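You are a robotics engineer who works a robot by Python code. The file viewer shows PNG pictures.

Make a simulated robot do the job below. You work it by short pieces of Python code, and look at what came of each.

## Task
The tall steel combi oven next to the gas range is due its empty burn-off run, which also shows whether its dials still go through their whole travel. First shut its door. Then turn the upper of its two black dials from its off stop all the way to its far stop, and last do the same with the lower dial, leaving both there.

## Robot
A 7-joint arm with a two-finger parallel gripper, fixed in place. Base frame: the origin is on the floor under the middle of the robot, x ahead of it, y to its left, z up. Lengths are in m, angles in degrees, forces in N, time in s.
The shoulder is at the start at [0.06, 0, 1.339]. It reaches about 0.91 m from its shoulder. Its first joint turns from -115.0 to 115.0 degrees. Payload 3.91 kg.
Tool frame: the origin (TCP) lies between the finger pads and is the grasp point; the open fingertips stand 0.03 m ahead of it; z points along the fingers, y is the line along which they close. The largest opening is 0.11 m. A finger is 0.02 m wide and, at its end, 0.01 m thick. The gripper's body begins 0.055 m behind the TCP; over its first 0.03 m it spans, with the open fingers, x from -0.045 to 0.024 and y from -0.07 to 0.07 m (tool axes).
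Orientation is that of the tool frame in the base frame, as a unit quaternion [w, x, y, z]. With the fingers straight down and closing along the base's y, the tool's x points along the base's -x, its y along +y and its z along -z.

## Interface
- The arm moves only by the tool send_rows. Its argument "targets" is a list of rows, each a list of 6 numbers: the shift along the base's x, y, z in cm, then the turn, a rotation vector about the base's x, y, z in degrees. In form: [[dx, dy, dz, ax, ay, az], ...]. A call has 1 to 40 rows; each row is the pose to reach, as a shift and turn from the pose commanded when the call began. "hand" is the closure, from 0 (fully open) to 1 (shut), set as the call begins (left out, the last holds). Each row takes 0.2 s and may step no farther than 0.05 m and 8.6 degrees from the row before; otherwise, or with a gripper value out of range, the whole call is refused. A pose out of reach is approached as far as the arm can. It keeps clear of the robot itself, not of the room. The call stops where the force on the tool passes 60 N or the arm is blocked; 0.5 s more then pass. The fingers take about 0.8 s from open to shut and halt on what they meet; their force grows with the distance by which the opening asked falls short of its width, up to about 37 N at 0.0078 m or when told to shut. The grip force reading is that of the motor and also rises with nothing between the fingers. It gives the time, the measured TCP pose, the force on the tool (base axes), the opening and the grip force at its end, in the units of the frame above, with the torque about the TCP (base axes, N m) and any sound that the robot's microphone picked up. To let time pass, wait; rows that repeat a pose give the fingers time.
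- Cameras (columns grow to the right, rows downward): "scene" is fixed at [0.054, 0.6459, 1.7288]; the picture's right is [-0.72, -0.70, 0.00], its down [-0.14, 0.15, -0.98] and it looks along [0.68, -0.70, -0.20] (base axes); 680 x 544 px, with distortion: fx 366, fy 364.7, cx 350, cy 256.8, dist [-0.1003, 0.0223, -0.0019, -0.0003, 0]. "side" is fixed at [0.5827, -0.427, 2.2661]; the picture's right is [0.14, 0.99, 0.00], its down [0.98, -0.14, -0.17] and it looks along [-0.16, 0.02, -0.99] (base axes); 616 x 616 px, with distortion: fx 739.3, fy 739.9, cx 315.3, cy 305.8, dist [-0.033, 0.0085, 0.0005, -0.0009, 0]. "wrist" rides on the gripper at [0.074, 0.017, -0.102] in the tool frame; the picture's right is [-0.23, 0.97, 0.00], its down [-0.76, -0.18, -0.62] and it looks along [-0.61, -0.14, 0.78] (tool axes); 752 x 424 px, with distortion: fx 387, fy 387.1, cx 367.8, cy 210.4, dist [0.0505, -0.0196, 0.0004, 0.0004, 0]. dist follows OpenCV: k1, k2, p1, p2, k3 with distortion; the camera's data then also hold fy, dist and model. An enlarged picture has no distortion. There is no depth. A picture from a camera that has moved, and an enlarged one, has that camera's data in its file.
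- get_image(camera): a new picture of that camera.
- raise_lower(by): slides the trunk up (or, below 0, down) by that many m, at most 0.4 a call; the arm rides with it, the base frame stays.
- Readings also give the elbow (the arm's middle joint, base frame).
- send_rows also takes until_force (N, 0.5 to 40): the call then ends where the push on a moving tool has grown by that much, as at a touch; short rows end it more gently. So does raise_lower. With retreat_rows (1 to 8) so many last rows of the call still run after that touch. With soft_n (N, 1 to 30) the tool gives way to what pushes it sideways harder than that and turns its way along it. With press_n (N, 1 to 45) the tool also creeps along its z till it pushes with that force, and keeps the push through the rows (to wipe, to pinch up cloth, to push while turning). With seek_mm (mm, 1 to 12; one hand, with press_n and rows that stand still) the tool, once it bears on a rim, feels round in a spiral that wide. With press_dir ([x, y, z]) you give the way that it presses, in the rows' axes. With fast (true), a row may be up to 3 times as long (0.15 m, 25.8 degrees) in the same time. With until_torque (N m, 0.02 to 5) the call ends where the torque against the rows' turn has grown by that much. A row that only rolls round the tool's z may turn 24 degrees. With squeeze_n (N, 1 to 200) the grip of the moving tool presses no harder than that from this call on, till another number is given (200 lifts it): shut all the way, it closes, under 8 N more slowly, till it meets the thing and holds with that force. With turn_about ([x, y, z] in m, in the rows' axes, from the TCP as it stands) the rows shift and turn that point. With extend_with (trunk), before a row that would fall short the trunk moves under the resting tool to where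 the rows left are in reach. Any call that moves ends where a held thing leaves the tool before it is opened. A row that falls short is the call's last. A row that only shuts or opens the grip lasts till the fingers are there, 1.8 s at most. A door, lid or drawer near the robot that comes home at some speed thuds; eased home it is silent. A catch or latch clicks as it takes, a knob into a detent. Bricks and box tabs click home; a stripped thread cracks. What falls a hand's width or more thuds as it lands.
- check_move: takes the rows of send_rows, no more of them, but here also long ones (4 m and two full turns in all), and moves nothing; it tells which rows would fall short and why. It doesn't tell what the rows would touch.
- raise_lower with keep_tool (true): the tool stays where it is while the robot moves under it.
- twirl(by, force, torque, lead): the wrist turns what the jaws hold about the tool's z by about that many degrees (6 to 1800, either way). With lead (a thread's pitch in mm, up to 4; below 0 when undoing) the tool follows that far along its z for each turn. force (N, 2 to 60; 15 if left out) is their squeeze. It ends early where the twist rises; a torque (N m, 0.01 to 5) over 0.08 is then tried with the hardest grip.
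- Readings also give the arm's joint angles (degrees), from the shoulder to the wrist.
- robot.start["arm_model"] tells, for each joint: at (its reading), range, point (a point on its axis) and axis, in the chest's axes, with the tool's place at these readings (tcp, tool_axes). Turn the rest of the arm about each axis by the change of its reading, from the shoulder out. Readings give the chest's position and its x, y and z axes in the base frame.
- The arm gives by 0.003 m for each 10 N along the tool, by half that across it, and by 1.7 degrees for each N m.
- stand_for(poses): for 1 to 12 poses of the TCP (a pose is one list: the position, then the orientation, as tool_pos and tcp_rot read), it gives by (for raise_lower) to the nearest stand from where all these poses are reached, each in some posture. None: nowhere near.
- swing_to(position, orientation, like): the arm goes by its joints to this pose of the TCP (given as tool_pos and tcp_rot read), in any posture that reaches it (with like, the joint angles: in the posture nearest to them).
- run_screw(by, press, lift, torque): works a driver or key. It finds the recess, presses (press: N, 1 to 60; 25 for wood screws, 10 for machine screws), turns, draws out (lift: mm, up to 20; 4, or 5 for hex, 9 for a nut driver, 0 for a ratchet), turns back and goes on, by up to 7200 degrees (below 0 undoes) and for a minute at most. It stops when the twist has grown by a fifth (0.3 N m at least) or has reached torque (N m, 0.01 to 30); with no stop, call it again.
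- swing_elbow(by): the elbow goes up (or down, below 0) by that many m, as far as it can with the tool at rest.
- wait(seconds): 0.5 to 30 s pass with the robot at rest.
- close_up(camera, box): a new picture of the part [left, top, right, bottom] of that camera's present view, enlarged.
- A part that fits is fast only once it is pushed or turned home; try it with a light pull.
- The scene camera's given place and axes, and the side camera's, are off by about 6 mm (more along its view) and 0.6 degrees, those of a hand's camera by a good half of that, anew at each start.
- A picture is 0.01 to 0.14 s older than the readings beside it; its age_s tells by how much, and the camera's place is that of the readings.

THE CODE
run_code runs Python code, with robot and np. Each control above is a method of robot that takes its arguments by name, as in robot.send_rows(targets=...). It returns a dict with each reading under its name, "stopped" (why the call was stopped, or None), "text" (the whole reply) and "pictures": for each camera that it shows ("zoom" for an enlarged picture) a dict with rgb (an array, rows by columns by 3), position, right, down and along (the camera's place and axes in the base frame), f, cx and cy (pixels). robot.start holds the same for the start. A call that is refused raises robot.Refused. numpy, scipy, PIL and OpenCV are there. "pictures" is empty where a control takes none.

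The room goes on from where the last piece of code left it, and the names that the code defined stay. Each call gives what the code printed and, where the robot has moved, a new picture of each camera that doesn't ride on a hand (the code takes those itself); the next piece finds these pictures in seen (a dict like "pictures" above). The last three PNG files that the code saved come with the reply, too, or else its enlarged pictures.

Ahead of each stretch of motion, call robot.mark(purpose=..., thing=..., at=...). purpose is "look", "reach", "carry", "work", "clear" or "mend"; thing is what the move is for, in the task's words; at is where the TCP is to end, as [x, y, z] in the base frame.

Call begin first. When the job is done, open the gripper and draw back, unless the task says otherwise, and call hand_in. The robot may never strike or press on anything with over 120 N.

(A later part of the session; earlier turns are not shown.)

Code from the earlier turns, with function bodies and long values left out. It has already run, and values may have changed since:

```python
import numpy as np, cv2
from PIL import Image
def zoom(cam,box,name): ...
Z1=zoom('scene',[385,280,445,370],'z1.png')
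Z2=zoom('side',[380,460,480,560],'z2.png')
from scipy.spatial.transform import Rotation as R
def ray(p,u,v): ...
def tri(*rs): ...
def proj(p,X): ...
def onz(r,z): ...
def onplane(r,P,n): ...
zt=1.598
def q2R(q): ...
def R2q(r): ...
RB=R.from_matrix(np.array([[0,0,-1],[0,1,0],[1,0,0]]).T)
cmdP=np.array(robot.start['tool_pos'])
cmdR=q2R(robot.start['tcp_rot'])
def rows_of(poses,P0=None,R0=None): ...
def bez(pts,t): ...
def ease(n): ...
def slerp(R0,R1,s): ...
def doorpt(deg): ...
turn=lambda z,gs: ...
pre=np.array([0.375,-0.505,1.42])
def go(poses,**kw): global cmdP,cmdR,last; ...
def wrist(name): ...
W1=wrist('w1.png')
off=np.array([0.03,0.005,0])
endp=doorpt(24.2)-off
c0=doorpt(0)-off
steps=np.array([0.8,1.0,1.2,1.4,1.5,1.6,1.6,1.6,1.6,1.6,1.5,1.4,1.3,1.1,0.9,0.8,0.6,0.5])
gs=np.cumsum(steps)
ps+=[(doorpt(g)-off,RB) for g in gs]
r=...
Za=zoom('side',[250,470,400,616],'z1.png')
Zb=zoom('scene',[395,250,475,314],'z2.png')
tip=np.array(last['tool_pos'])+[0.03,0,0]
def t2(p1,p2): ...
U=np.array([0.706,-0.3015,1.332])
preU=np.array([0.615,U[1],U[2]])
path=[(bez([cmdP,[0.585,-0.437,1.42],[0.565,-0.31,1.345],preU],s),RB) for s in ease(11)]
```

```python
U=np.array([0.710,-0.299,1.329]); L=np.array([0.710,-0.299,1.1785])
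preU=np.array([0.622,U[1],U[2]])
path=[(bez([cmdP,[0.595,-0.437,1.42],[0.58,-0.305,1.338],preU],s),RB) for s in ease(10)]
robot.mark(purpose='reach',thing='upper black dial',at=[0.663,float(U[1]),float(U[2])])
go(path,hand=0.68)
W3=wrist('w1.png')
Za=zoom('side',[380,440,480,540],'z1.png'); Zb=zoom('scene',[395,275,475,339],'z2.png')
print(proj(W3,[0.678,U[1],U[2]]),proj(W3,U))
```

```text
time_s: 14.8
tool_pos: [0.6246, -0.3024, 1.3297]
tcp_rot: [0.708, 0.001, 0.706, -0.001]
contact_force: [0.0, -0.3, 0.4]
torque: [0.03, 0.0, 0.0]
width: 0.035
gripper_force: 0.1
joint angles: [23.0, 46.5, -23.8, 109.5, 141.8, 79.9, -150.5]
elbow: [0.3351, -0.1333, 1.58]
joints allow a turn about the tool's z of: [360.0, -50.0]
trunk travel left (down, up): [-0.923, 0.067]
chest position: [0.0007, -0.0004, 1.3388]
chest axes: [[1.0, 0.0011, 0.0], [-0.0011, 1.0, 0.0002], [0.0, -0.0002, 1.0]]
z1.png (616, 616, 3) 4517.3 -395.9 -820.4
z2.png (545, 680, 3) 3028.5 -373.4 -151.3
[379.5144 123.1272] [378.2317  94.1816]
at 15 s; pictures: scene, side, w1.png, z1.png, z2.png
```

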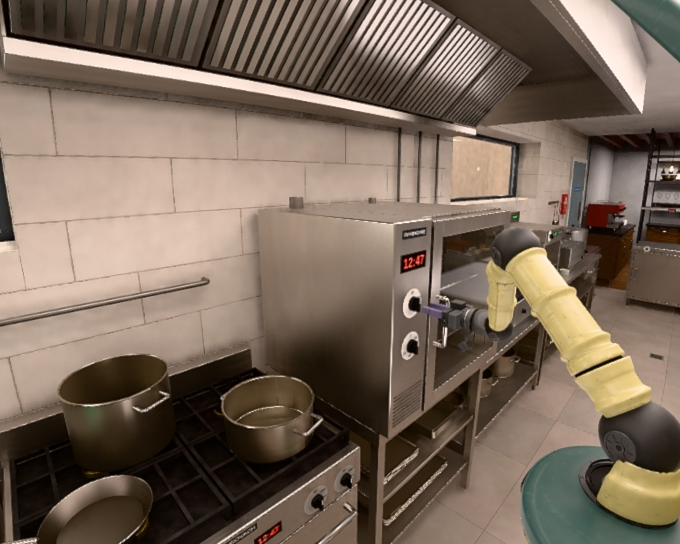

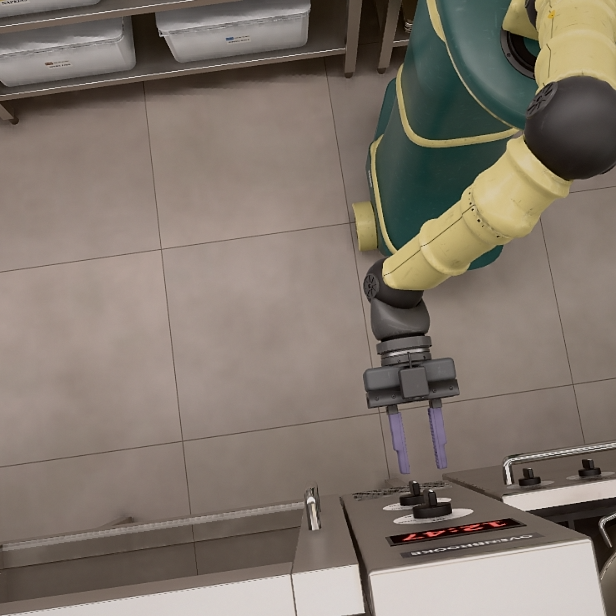

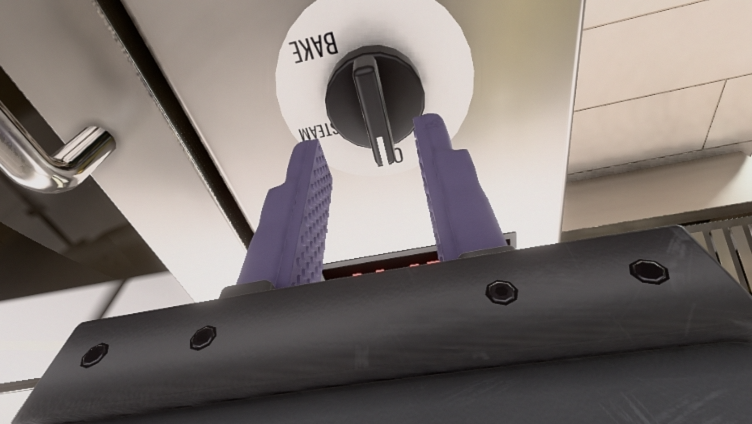

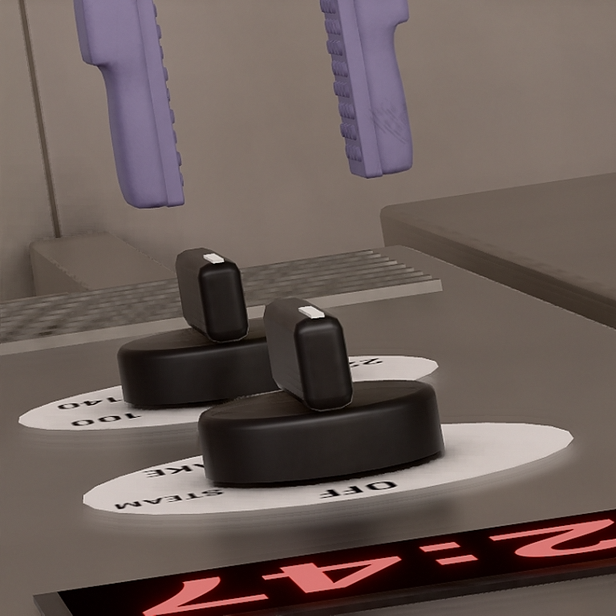

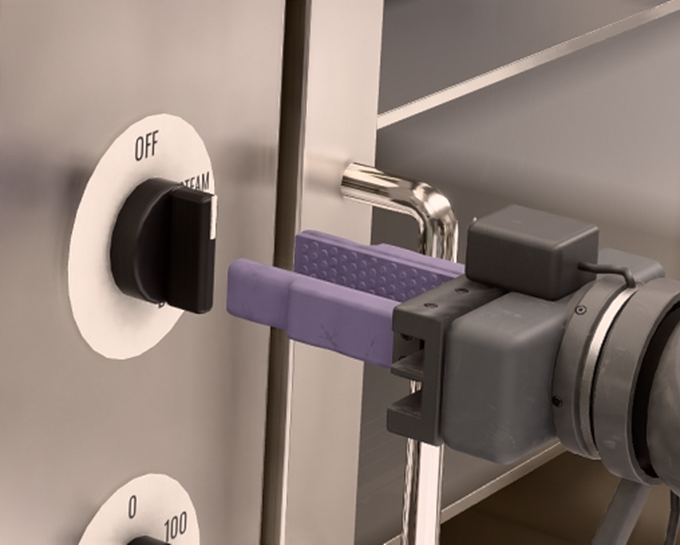

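```python
g=robot.get_image(camera='wrist'); print(g['text']); W3=g['pictures']['wrist']; print(W3['position'],W3['along'], W1['position'])
print(proj(W3,[0.678,U[1],U[2]]),proj(W3,U))
Zw=zoom('wrist',[230,0,550,180],'z1.png')
img=Zw['rgb'].copy()
for x,rad in ((0.7095,0.05),(0.697,0.024)):
    for t in np.linspace(0,2*np.pi,36):
        uv=proj(Zw,[x,U[1]+rad*np.cos(t),U[2]+rad*np.sin(t)]); cv2.circle(img,tuple(int(round(k)) for k in uv),2,(255,0,0),-1)
for dy in (-0.0175,0.0175):
    for dz in (-0.01,0.01):
        uv=proj(Zw,preU+[0.03,dy,dz]); cv2.circle(img,tuple(int(round(k)) for k in uv),2,(0,255,0),-1)
for dy in (-0.005,0.005):
    for dz in (-0.023,0.023):
        uv=proj(Zw,[0.678,U[1]+dy,U[2]+dz]); cv2.circle(img,tuple(int(round(k)) for k in uv),2,(0,255,255),-1)
Image.fromarray(img).save('z1.png')
print('side tips',onz(ray(Za,184-4,205+16),1.339),onz(ray(Za,366-4,178+16),1.339))
print('scene tip',proj(Zb,preU+[0.03,0.0275,0])+[31.2,-21.2],proj(Zb,preU+[0.03,-0.0175,0])+[31.2,-21.2])
```

```text
taken
[ 0.5226 -0.2863  1.2544] [ 0.7815 -0.1442  0.607 ] [ 0.2732 -0.4894  1.3467]
[379.5144 123.1272] [378.2317  94.1816]
z1.png (421, 752, 3) 916.6 324.7 491.9
side tips [ 0.6543 -0.3205  1.339 ] [ 0.6541 -0.2835  1.339 ]
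scene tip [228.7223 290.1724] [295.0833 260.6351]
at 15 s; pictures: z1.png
```

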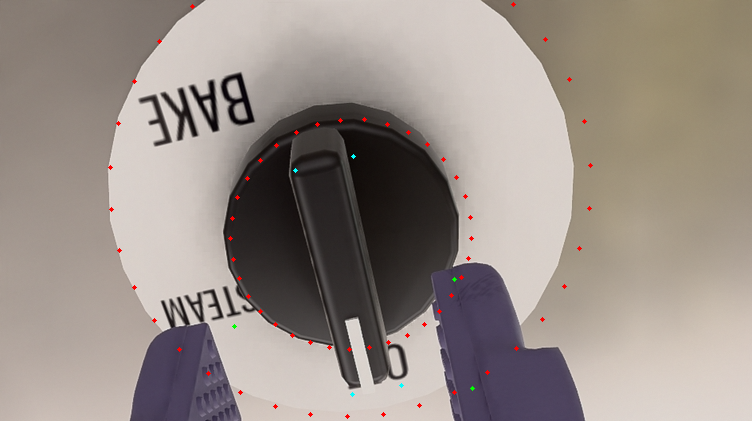

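```python
U=np.array([0.710,-0.3001,1.3293]); L=np.array([0.710,-0.3001,1.179])
gU=np.array([0.6625,U[1],U[2]])
cmdP=np.array(last['tool_pos'])-[0.0005,-0.001,0]
p0=cmdP.copy()
go([(p0+(gU-p0)*s,RB) for s in (0.25,0.55,0.8,0.94,1.0)])
Za=zoom('side',[380,440,480,540],'z1.png'); Zb=zoom('scene',[395,275,475,339],'z2.png'); W4=wrist('w1.png')
```

```text
time_s: 16.9
tool_pos: [0.6632, -0.2975, 1.3294]
tcp_rot: [0.708, -0.001, 0.706, 0.001]
contact_force: [-0.6, 0.1, 0.6]
torque: [-0.01, -0.03, 0.01]
width: 0.035
gripper_force: 0.1
joint angles: [21.2, 48.7, -22.6, 103.3, 143.9, 75.1, -148.8]
elbow: [0.3493, -0.1284, 1.5705]
joints allow a turn about the tool's z of: [360.0, -50.0]
trunk travel left (down, up): [-0.923, 0.067]
chest position: [0.0002, -0.0001, 1.3388]
chest axes: [[1.0, 0.002, 0.0001], [-0.002, 1.0, -0.0001], [-0.0001, 0.0001, 1.0]]
z1.png (616, 616, 3) 4517.3 -395.9 -820.4
z2.png (545, 680, 3) 3028.5 -373.4 -151.3
at 17 s; pictures: scene, side, z1.png, z2.png, w1.png
```

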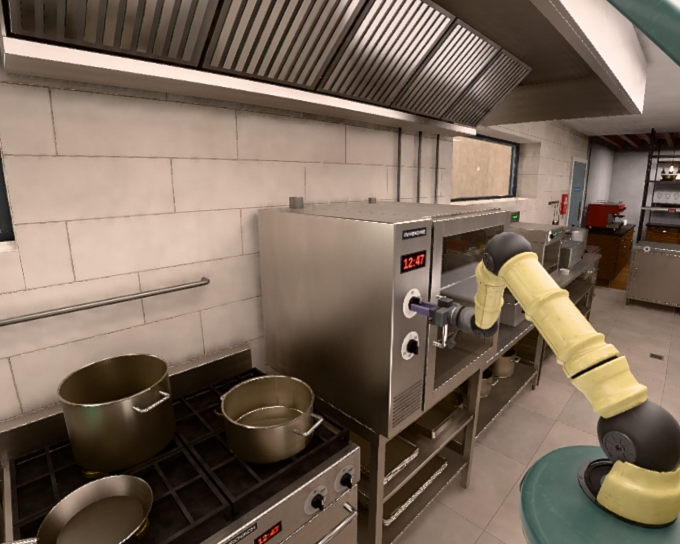

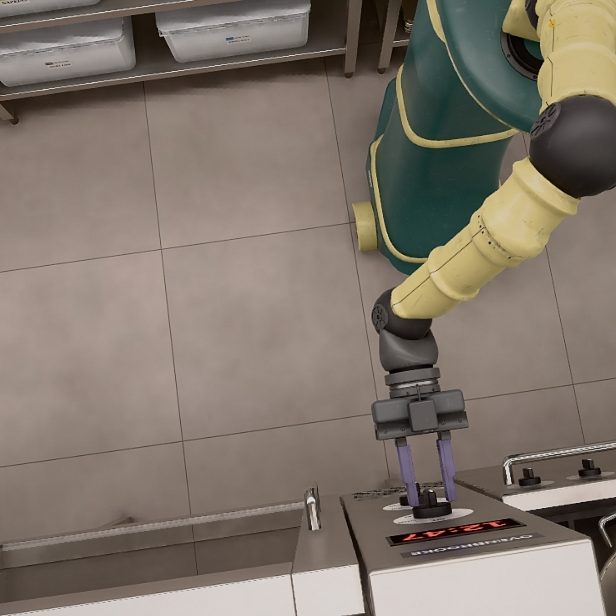

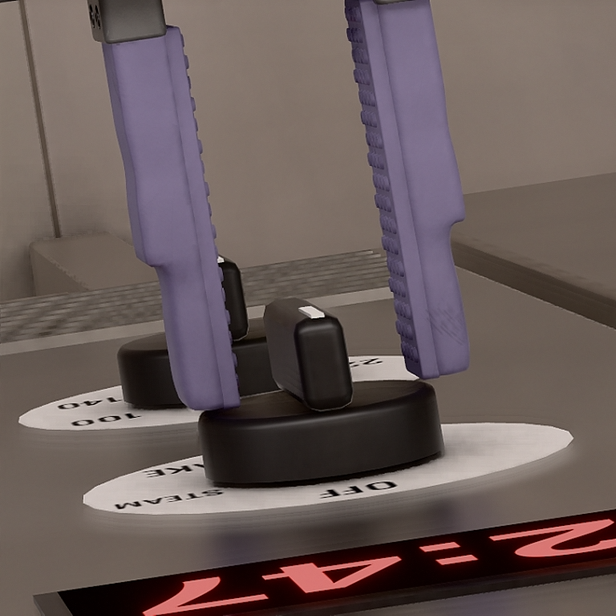

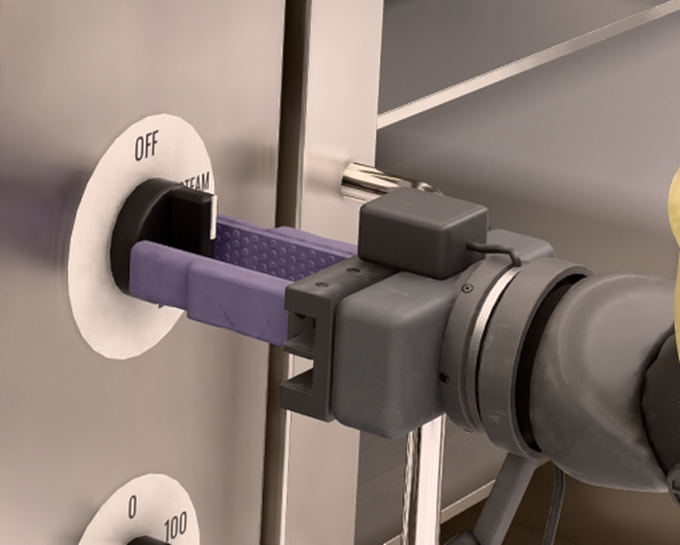

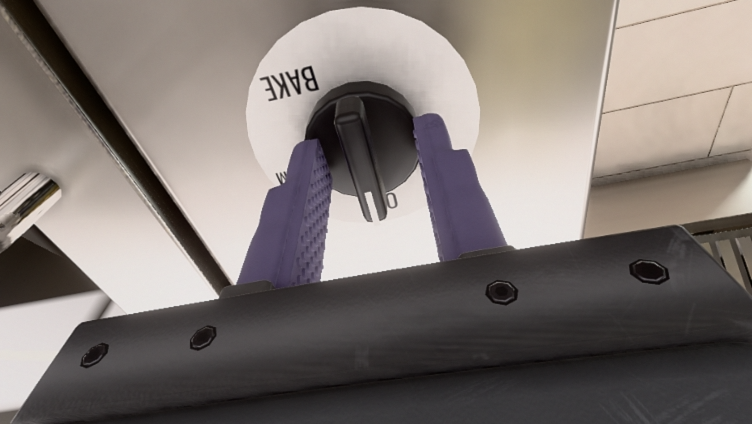

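```python
ex=np.array([1.,0,0])
def ang(X,C): return np.degrees(np.arctan2(-(X[1]-C[1]),X[2]-C[2]))%360
X=onplane(ray(W4,289,83),U,ex); print('BAKE',X,ang(X,U))
X=onplane(ray(W3,319,131),U,ex); print('STEAM',X,ang(X,U))
Lc=onplane(ray(Z1,310-22.2,393+15.1),L,ex)
for nm,px in (('0',(312,332)),('100',(343,347)),('180',(307,454)),('220',(276,442))):
    X=onplane(ray(Z1,px[0]-22.2,px[1]+15.1),L,ex); print(nm,X,ang(X,Lc))
print('bar ends',onplane(ray(W4,348,113),np.array([0.678,0,0]),ex),onplane(ray(W4,375,220),np.array([0.678,0,0]),ex))
cmdP=np.array(last['tool_pos'])+[0,-0.0002,0]
gU=np.array([0.663,-0.3001,1.3294])
go([(gU,RB)]*5,hand=1.0,squeeze_n=30)
W5=wrist('w1.png')
```

```text
BAKE [ 0.71   -0.3233  1.301 ] 140.6762504592402
STEAM [ 0.71   -0.3339  1.3415] 70.07517475714018
0 [ 0.71   -0.2975  1.2152] 359.87581269599076
100 [ 0.71   -0.3288  1.1958] 60.505256196186174
180 [ 0.71   -0.2967  1.1411] 181.39262789126784
220 [ 0.71   -0.2665  1.1596] 239.11229623701698
bar ends [ 0.678  -0.2993  1.3042] [ 0.678  -0.3005  1.3498]
time_s: 18.2
tool_pos: [0.6616, -0.3004, 1.3293]
tcp_rot: [0.708, 0.0, 0.706, 0.0]
contact_force: [-2.8, 0.6, 1.5]
mean force: [-0.86, 1.32, 0.78]
torque: [0.01, -0.25, 0.08]
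width: 0.0096
gripper_force: 30.0
joint angles: [21.5, 48.7, -22.7, 103.2, 143.6, 75.4, -148.6]
elbow: [0.3499, -0.1268, 1.5703]
joints allow a turn about the tool's z of: [360.0, -50.0]
trunk travel left (down, up): [-0.923, 0.067]
chest position: [0.0017, 0.0011, 1.3384]
chest axes: [[1.0, 0.0011, -0.0002], [-0.0011, 1.0, -0.0001], [0.0002, 0.0001, 1.0]]
at 18 s; pictures: scene, side, w1.png
```

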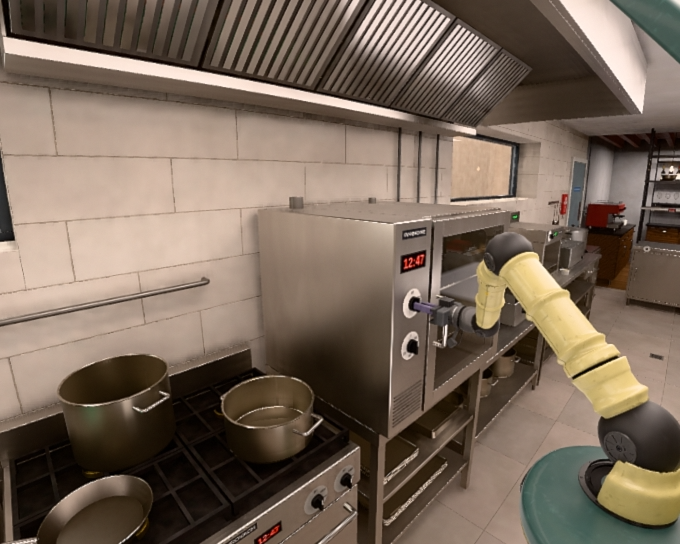

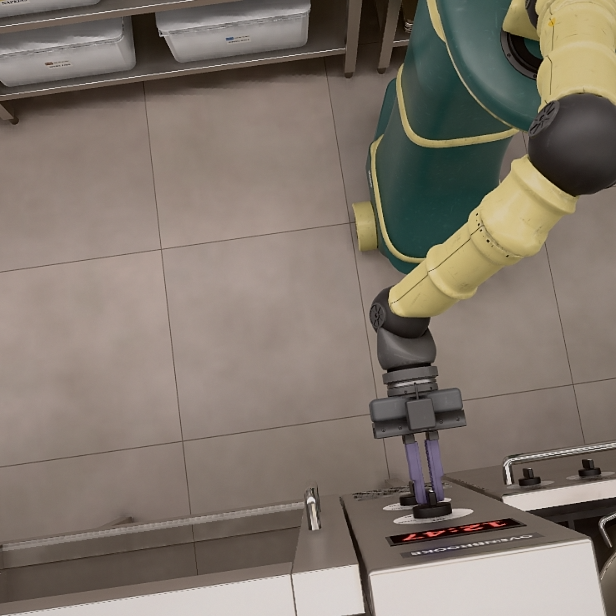

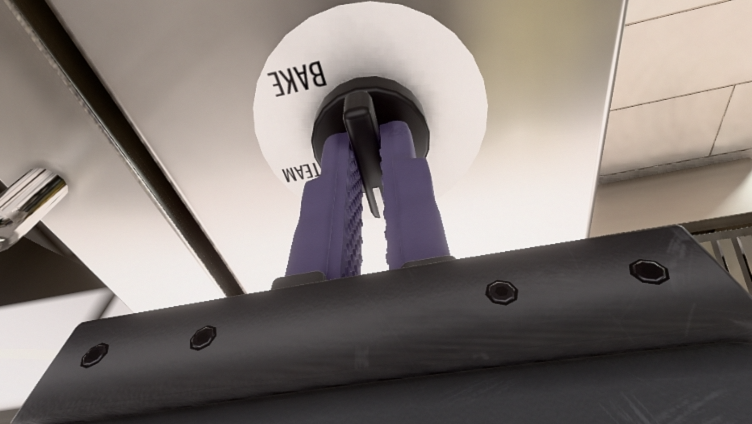

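```python
def roll(g): return R.from_euler('x',g,degrees=True)*RB
def rollnow(r=None):
    r=last if r is None else r
    xa=q2R(r['tcp_rot']).apply([-1,0,0]); return np.degrees(np.arctan2(-xa[1],xa[2]))%360
robot.mark(purpose='work',thing='upper black dial',at=list(map(float,gU)))
gs=np.cumsum([4,7]+[10]*10+[8,6,5,3,2]+[1.5]*14); print(gs)
go([(gU,roll(g)) for g in gs],until_torque=0.35)
print(rollnow())
W6=wrist('w1.png'); Zb=zoom('scene',[395,275,475,339],'z2.png')
```

```text
[  4.   11.   21.   31.   41.   51.   61.   71.   81.   91.  101.  111.
 119.  125.  130.  133.  135.  136.5 138.  139.5 141.  142.5 144.  145.5
 147.  148.5 150.  151.5 153.  154.5 156. ]
time_s: 23.1
tool_pos: [0.6625, -0.2999, 1.3312]
tcp_rot: [0.242, 0.664, 0.241, 0.665]
contact_force: [-3.6, 0.2, 1.8]
torque: [-0.07, -0.11, -0.01]
width: 0.0096
gripper_force: 30.2
joint angles: [46.7, 47.1, 13.8, 103.1, 136.7, 60.2, -27.4]
elbow: [0.2791, -0.2208, 1.5792]
joints allow a turn about the tool's z of: [280.0, -190.0]
trunk travel left (down, up): [-0.923, 0.067]
chest position: [0.0012, 0.0, 1.338]
chest axes: [[1.0, -0.0003, 0.0], [0.0003, 1.0, 0.0], [0.0, 0.0, 1.0]]
heard: click, click
stopped in row 23: the torque grew by the amount asked; the commanded pose is now the measured one
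140.05451364830168
z2.png (545, 680, 3) 3028.5 -373.4 -151.3
at 23 s; pictures: scene, side, w1.png, z2.png
```

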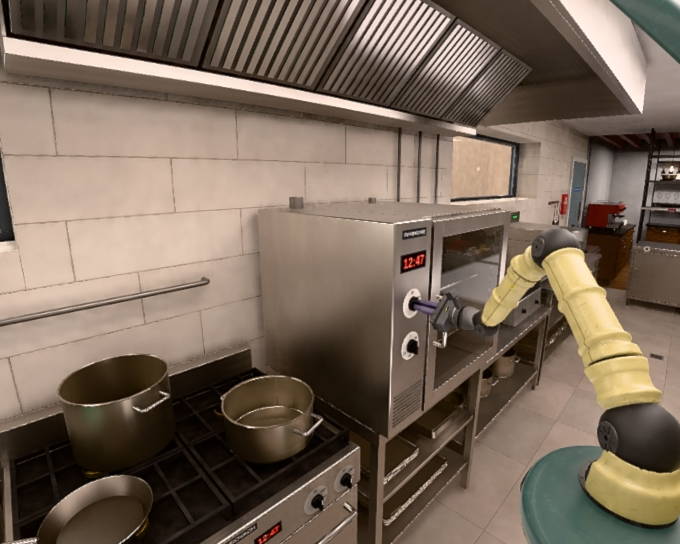

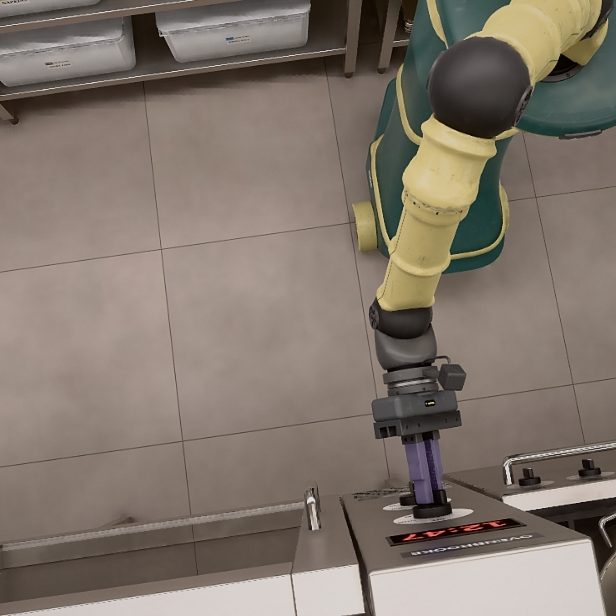

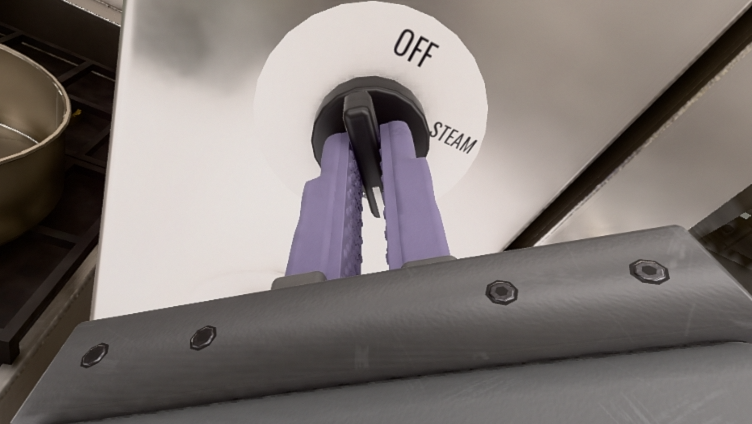

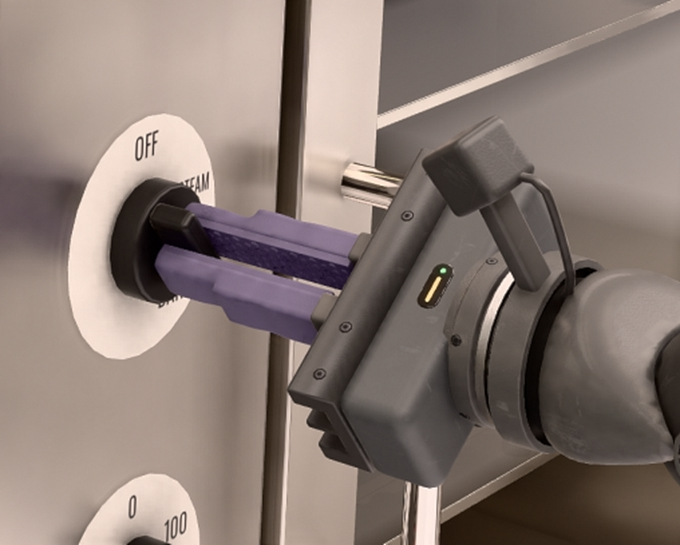

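```python
p0=cmdP.copy(); Rn=cmdR
back=np.array([0.634,p0[1],p0[2]])
ps1=[(p0,Rn),(p0,Rn)]+[(p0+(back-p0)*s,Rn) for s in (0.2,0.6,1.0)]
gL=np.array([0.6625,-0.3001,1.1798]); nearL=gL-[0.004,0,0]
N=22
ts=np.arange(1,N+1)/N
rr=140-np.cumsum([5,7.5]+[8.4]*14+[6.4,3.5,0,0,0,0]); 
ctrl=[back,[0.605,-0.3,1.30],[0.625,-0.3,1.18],[0.60,-0.3001,1.1798],nearL]
ps2=[(bez(ctrl,s),roll(g)) for s,g in zip(ease(N),rr)]
for (p,_),g in zip(ps2,rr): print(p,round(g,1))
chk=robot.check_move(targets=rows_of(ps1+ps2+[(gL,roll(g)) for g in (0,40,80,120,160,200,240,255)]))['text']; print(chk)
if chk.startswith('every row'):
    robot.mark(purpose='clear',thing='upper black dial',at=list(map(float,back)))
    go(ps1,hand=0.68)
    W7=wrist('w0.png')
    robot.mark(purpose='reach',thing='lower black dial',at=list(map(float,gL)))
    go(ps2)
    W8=wrist('w1.png'); Zb=zoom('scene',[375,285,475,365],'z2.png')
```

```text
[ 0.6316 -0.2999  1.3282] 135.0
[ 0.6289 -0.2999  1.3237] 127.5
[ 0.626  -0.2999  1.3172] 119.1
[ 0.6234 -0.2999  1.3088] 110.7
[ 0.6211 -0.3     1.2985] 102.3
[ 0.6193 -0.3     1.2864] 93.9
[ 0.6179 -0.3     1.2731] 85.5
[ 0.6169 -0.3     1.2592] 77.1
[ 0.6164 -0.3     1.2451] 68.7
[ 0.6162 -0.3     1.2317] 60.3
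[ 0.6164 -0.3     1.2194] 51.9
[ 0.6171 -0.3     1.2087] 43.5
[ 0.6183 -0.3     1.1998] 35.1
[ 0.6202 -0.3001  1.1928] 26.7
[ 0.6229 -0.3001  1.1876] 18.3
[ 0.6264 -0.3001  1.1841] 9.9
[ 0.6309 -0.3001  1.1819] 3.5
[ 0.6361 -0.3001  1.1807] -0.0
[ 0.6419 -0.3001  1.1801] -0.0
[ 0.6479 -0.3001  1.1799] -0.0
[ 0.6536 -0.3001  1.1798] -0.0
[ 0.6585 -0.3001  1.1798] -0.0
every row is in reach
time_s: 25.6
tool_pos: [0.6339, -0.3009, 1.3295]
tcp_rot: [0.242, 0.665, 0.24, 0.665]
contact_force: [0.4, 0.1, 0.4]
torque: [0.0, 0.0, 0.02]
width: 0.0345
gripper_force: 0.0
joint angles: [48.6, 45.2, 13.3, 108.1, 135.8, 63.3, -28.3]
elbow: [0.2641, -0.223, 1.5877]
joints allow a turn about the tool's z of: [280.0, -190.0]
trunk travel left (down, up): [-0.923, 0.067]
chest position: [0.001, 0.0, 1.3381]
chest axes: [[1.0, -0.002, -0.0005], [0.002, 1.0, 0.0], [0.0005, 0.0, 1.0]]
time_s: 31.2
tool_pos: [0.6601, -0.3006, 1.1793]
tcp_rot: [0.707, 0.0, 0.707, 0.001]
contact_force: [-0.3, -0.4, 0.0]
torque: [0.01, 0.04, 0.05]
width: 0.0345
gripper_force: 0.1
joint angles: [21.9, 68.0, -22.0, 97.8, 151.4, 86.3, -154.6]
elbow: [0.3993, -0.1519, 1.4526]
joints allow a turn about the tool's z of: [360.0, -30.0]
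trunk travel left (down, up): [-0.923, 0.067]
chest position: [0.0012, -0.0001, 1.3381]
chest axes: [[1.0, 0.0, -0.0002], [0.0, 1.0, 0.0001], [0.0002, -0.0001, 1.0]]
z2.png (545, 680, 3) 2408.6 -162.9 -186.5
at 31 s; pictures: scene, side, w0.png, w1.png, z2.png
```

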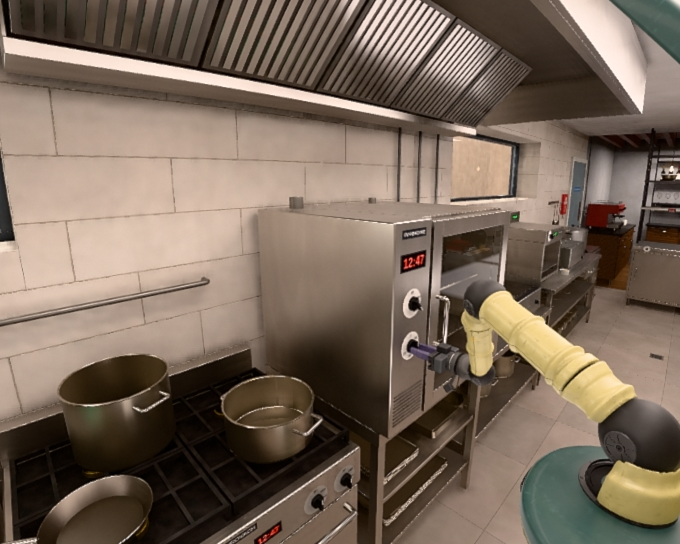

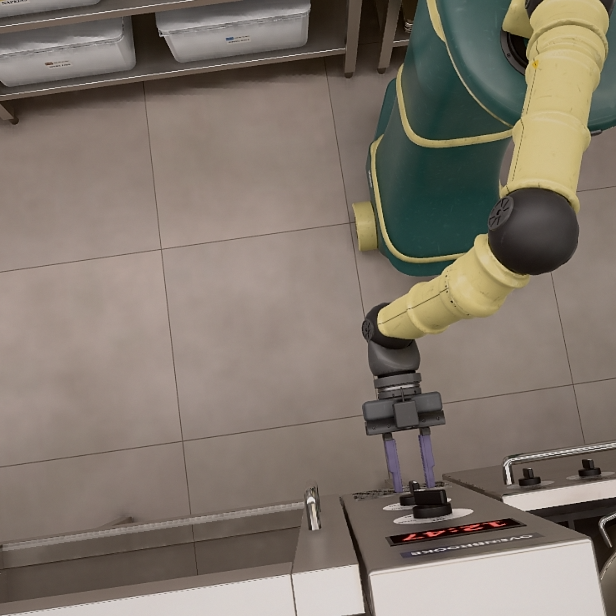

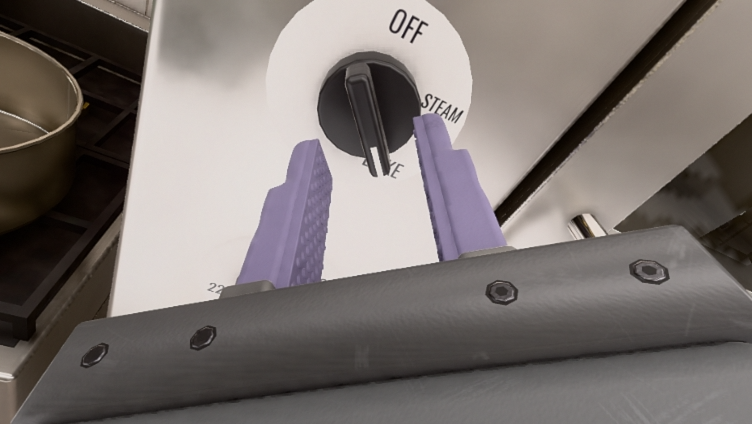

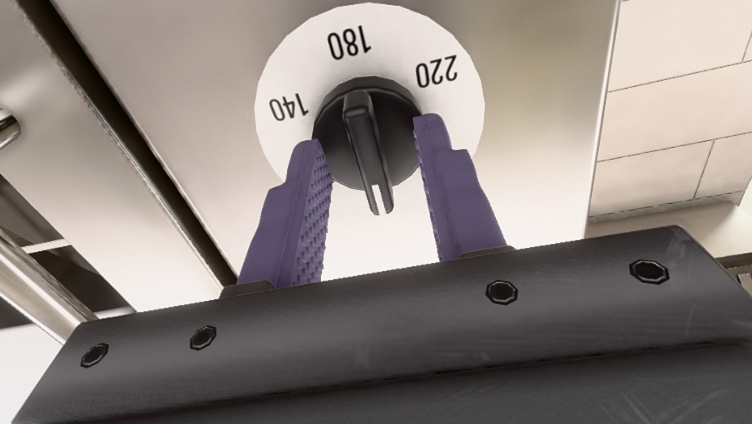

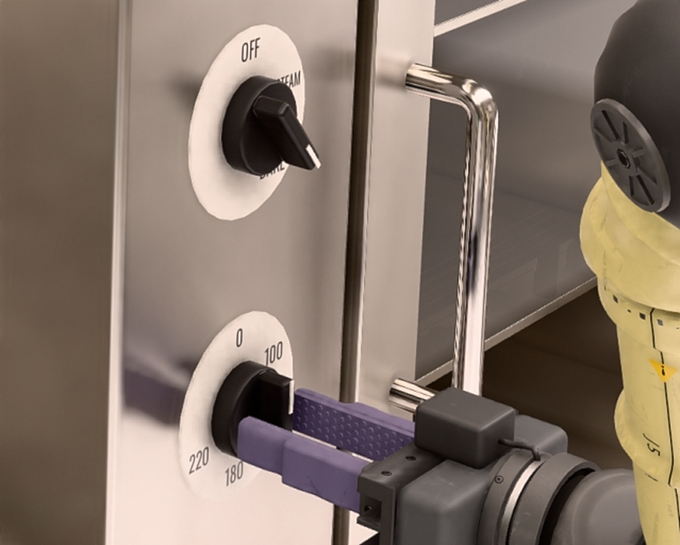

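```python
gL=np.array([0.6615,-0.3000,1.1800])
r=go([(gL,RB)]*4,hand=1.0,squeeze_n=30)
if 0.007<r['width']<0.012:
    robot.mark(purpose='work',thing='lower black dial',at=list(map(float,gL)))
    gs=np.cumsum([4,8]+[11]*18+[9,6,5,3,2]+[1.5]*14); print(len(gs),gs)
    go([(gL,roll(g)) for g in gs],until_torque=0.35)
    print(rollnow())
W9=wrist('w1.png'); Zb=zoom('scene',[375,285,475,365],'z2.png')
```

```text
time_s: 32.5
tool_pos: [0.6629, -0.2997, 1.1797]
tcp_rot: [0.706, 0.001, 0.708, 0.001]
contact_force: [1.6, -1.6, 0.8]
mean force: [0.66, -0.59, -0.12]
torque: [-0.04, -0.06, -0.04]
width: 0.0099
gripper_force: 29.9
joint angles: [21.7, 68.1, -22.0, 97.2, 151.6, 85.7, -154.4]
elbow: [0.4026, -0.1537, 1.4503]
joints allow a turn about the tool's z of: [360.0, -30.0]
trunk travel left (down, up): [-0.923, 0.067]
chest position: [0.0012, -0.0002, 1.3381]
chest axes: [[1.0, -0.0003, -0.0002], [0.0003, 1.0, 0.0002], [0.0002, -0.0002, 1.0]]
39 [  4.   12.   23.   34.   45.   56.   67.   78.   89.  100.  111.  122.
 133.  144.  155.  166.  177.  188.  199.  210.  219.  225.  230.  233.
 235.  236.5 238.  239.5 241.  242.5 244.  245.5 247.  248.5 250.  251.5
 253.  254.5 256. ]
time_s: 39.0
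tool_pos: [0.663, -0.3013, 1.1803]
tcp_rot: [-0.353, 0.612, -0.355, 0.613]
contact_force: [-0.9, -0.5, 2.4]
torque: [-0.02, 0.11, 0.26]
width: 0.0099
gripper_force: 29.9
joint angles: [66.7, 77.0, 44.5, 97.1, 128.4, 49.2, 41.5]
elbow: [0.2388, -0.3431, 1.3997]
joints allow a turn about the tool's z of: [210.0, -270.0]
trunk travel left (down, up): [-0.923, 0.067]
chest position: [0.0011, -0.0001, 1.338]
chest axes: [[1.0, -0.0003, -0.0001], [0.0003, 1.0, 0.0001], [0.0001, -0.0001, 1.0]]
heard: click, click, click, click
stopped in row 31: the torque grew by the amount asked; the commanded pose is now the measured one
240.05218699703863
z2.png (545, 680, 3) 2408.6 -162.9 -186.5
at 39 s; pictures: scene, side, w1.png, z2.png
```

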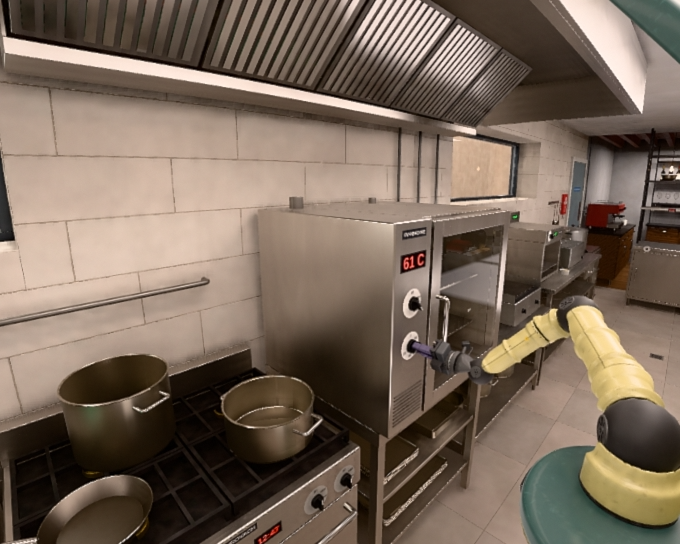

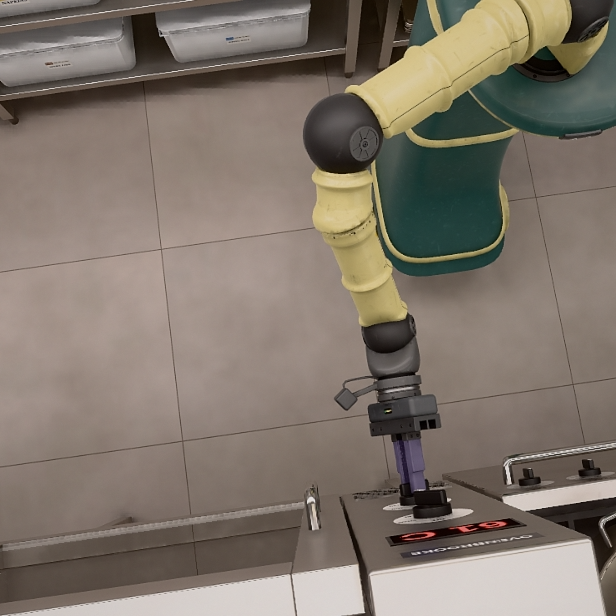

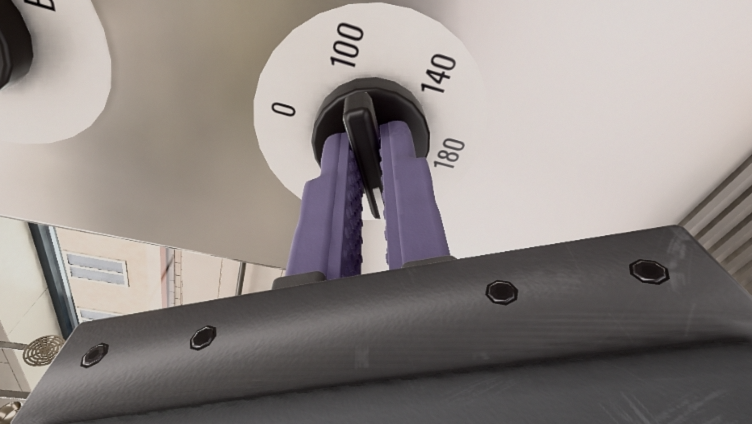

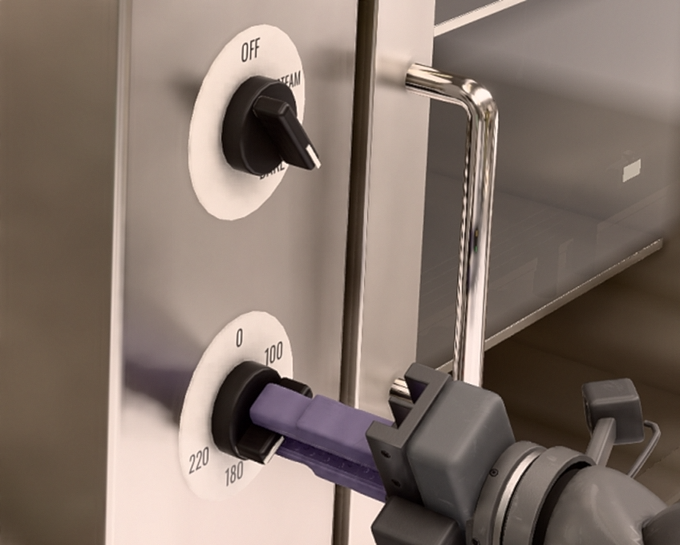

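```python
p0=cmdP.copy(); Rn=cmdR
back=np.array([0.52,p0[1],p0[2]+0.02])
ps=[(p0,Rn),(p0,Rn)]+[(bez([p0,p0-[0.08,0,0],back],s),Rn) for s in ease(8)]
chk=robot.check_move(targets=rows_of(ps))['text']; print(chk)
if chk.startswith('every row'):
    robot.mark(purpose='clear',thing='lower black dial',at=list(map(float,back)))
    go(ps,hand=0.0)
W10=wrist('w1.png'); Zb=zoom('scene',[360,245,490,370],'z2.png'); Za=zoom('side',[280,450,480,616],'z1.png')
```

```text
every row is in reach
time_s: 42.7
tool_pos: [0.5169, -0.3012, 1.2007]
tcp_rot: [-0.353, 0.612, -0.354, 0.612]
contact_force: [-0.3, 0.5, -0.2]
torque: [0.02, 0.01, -0.03]
width: 0.1103
gripper_force: 0.2
joint angles: [82.8, 69.5, 41.3, 120.7, 122.2, 57.9, 37.8]
elbow: [0.1313, -0.3671, 1.4456]
joints allow a turn about the tool's z of: [200.0, -260.0]
trunk travel left (down, up): [-0.923, 0.067]
chest position: [-0.0002, 0.0006, 1.3373]
chest axes: [[1.0, -0.0013, 0.0], [0.0013, 1.0, 0.0001], [0.0, -0.0001, 1.0]]
z2.png (545, 680, 3) 1550.1 14.5 50.4
z1.png (616, 616, 3) 2261.5 108.1 -366.0
at 43 s; pictures: scene, side, w1.png, z2.png, z1.png
```

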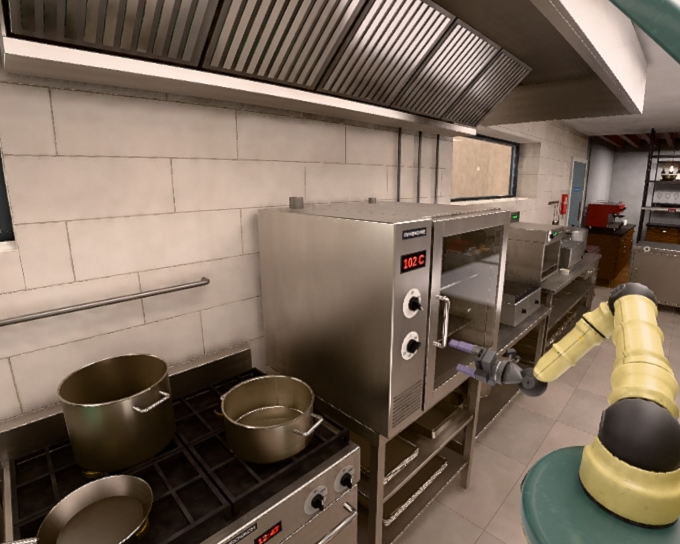

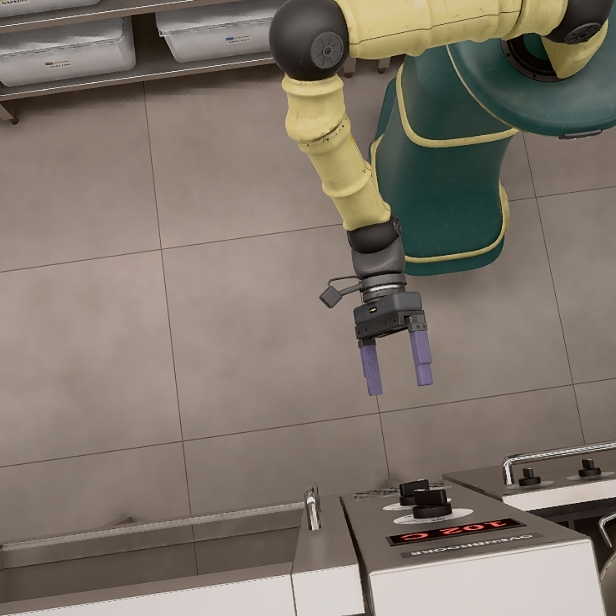

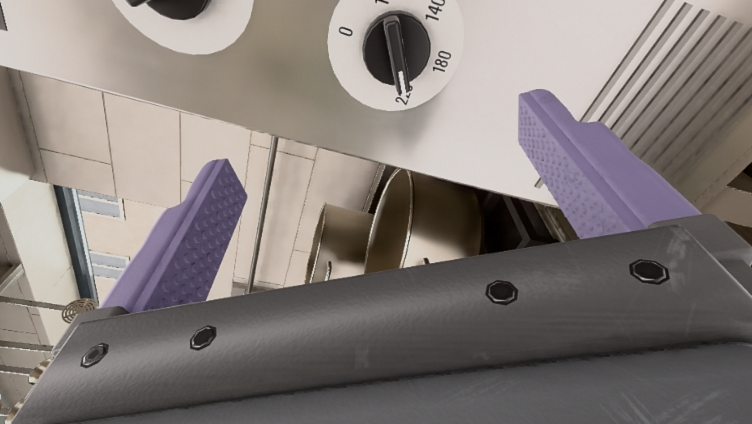

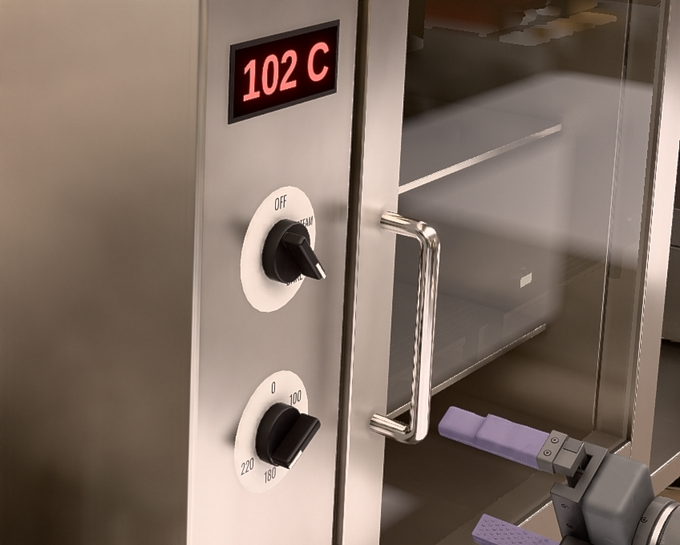

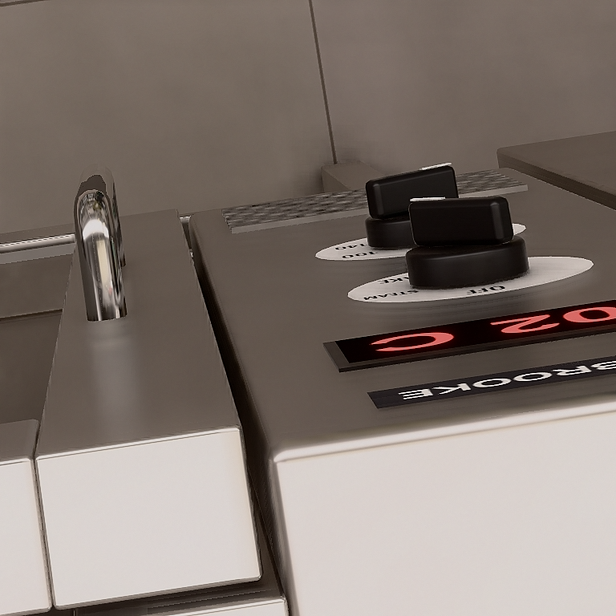

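Request:
hand_in()

```text
Handed in.
```

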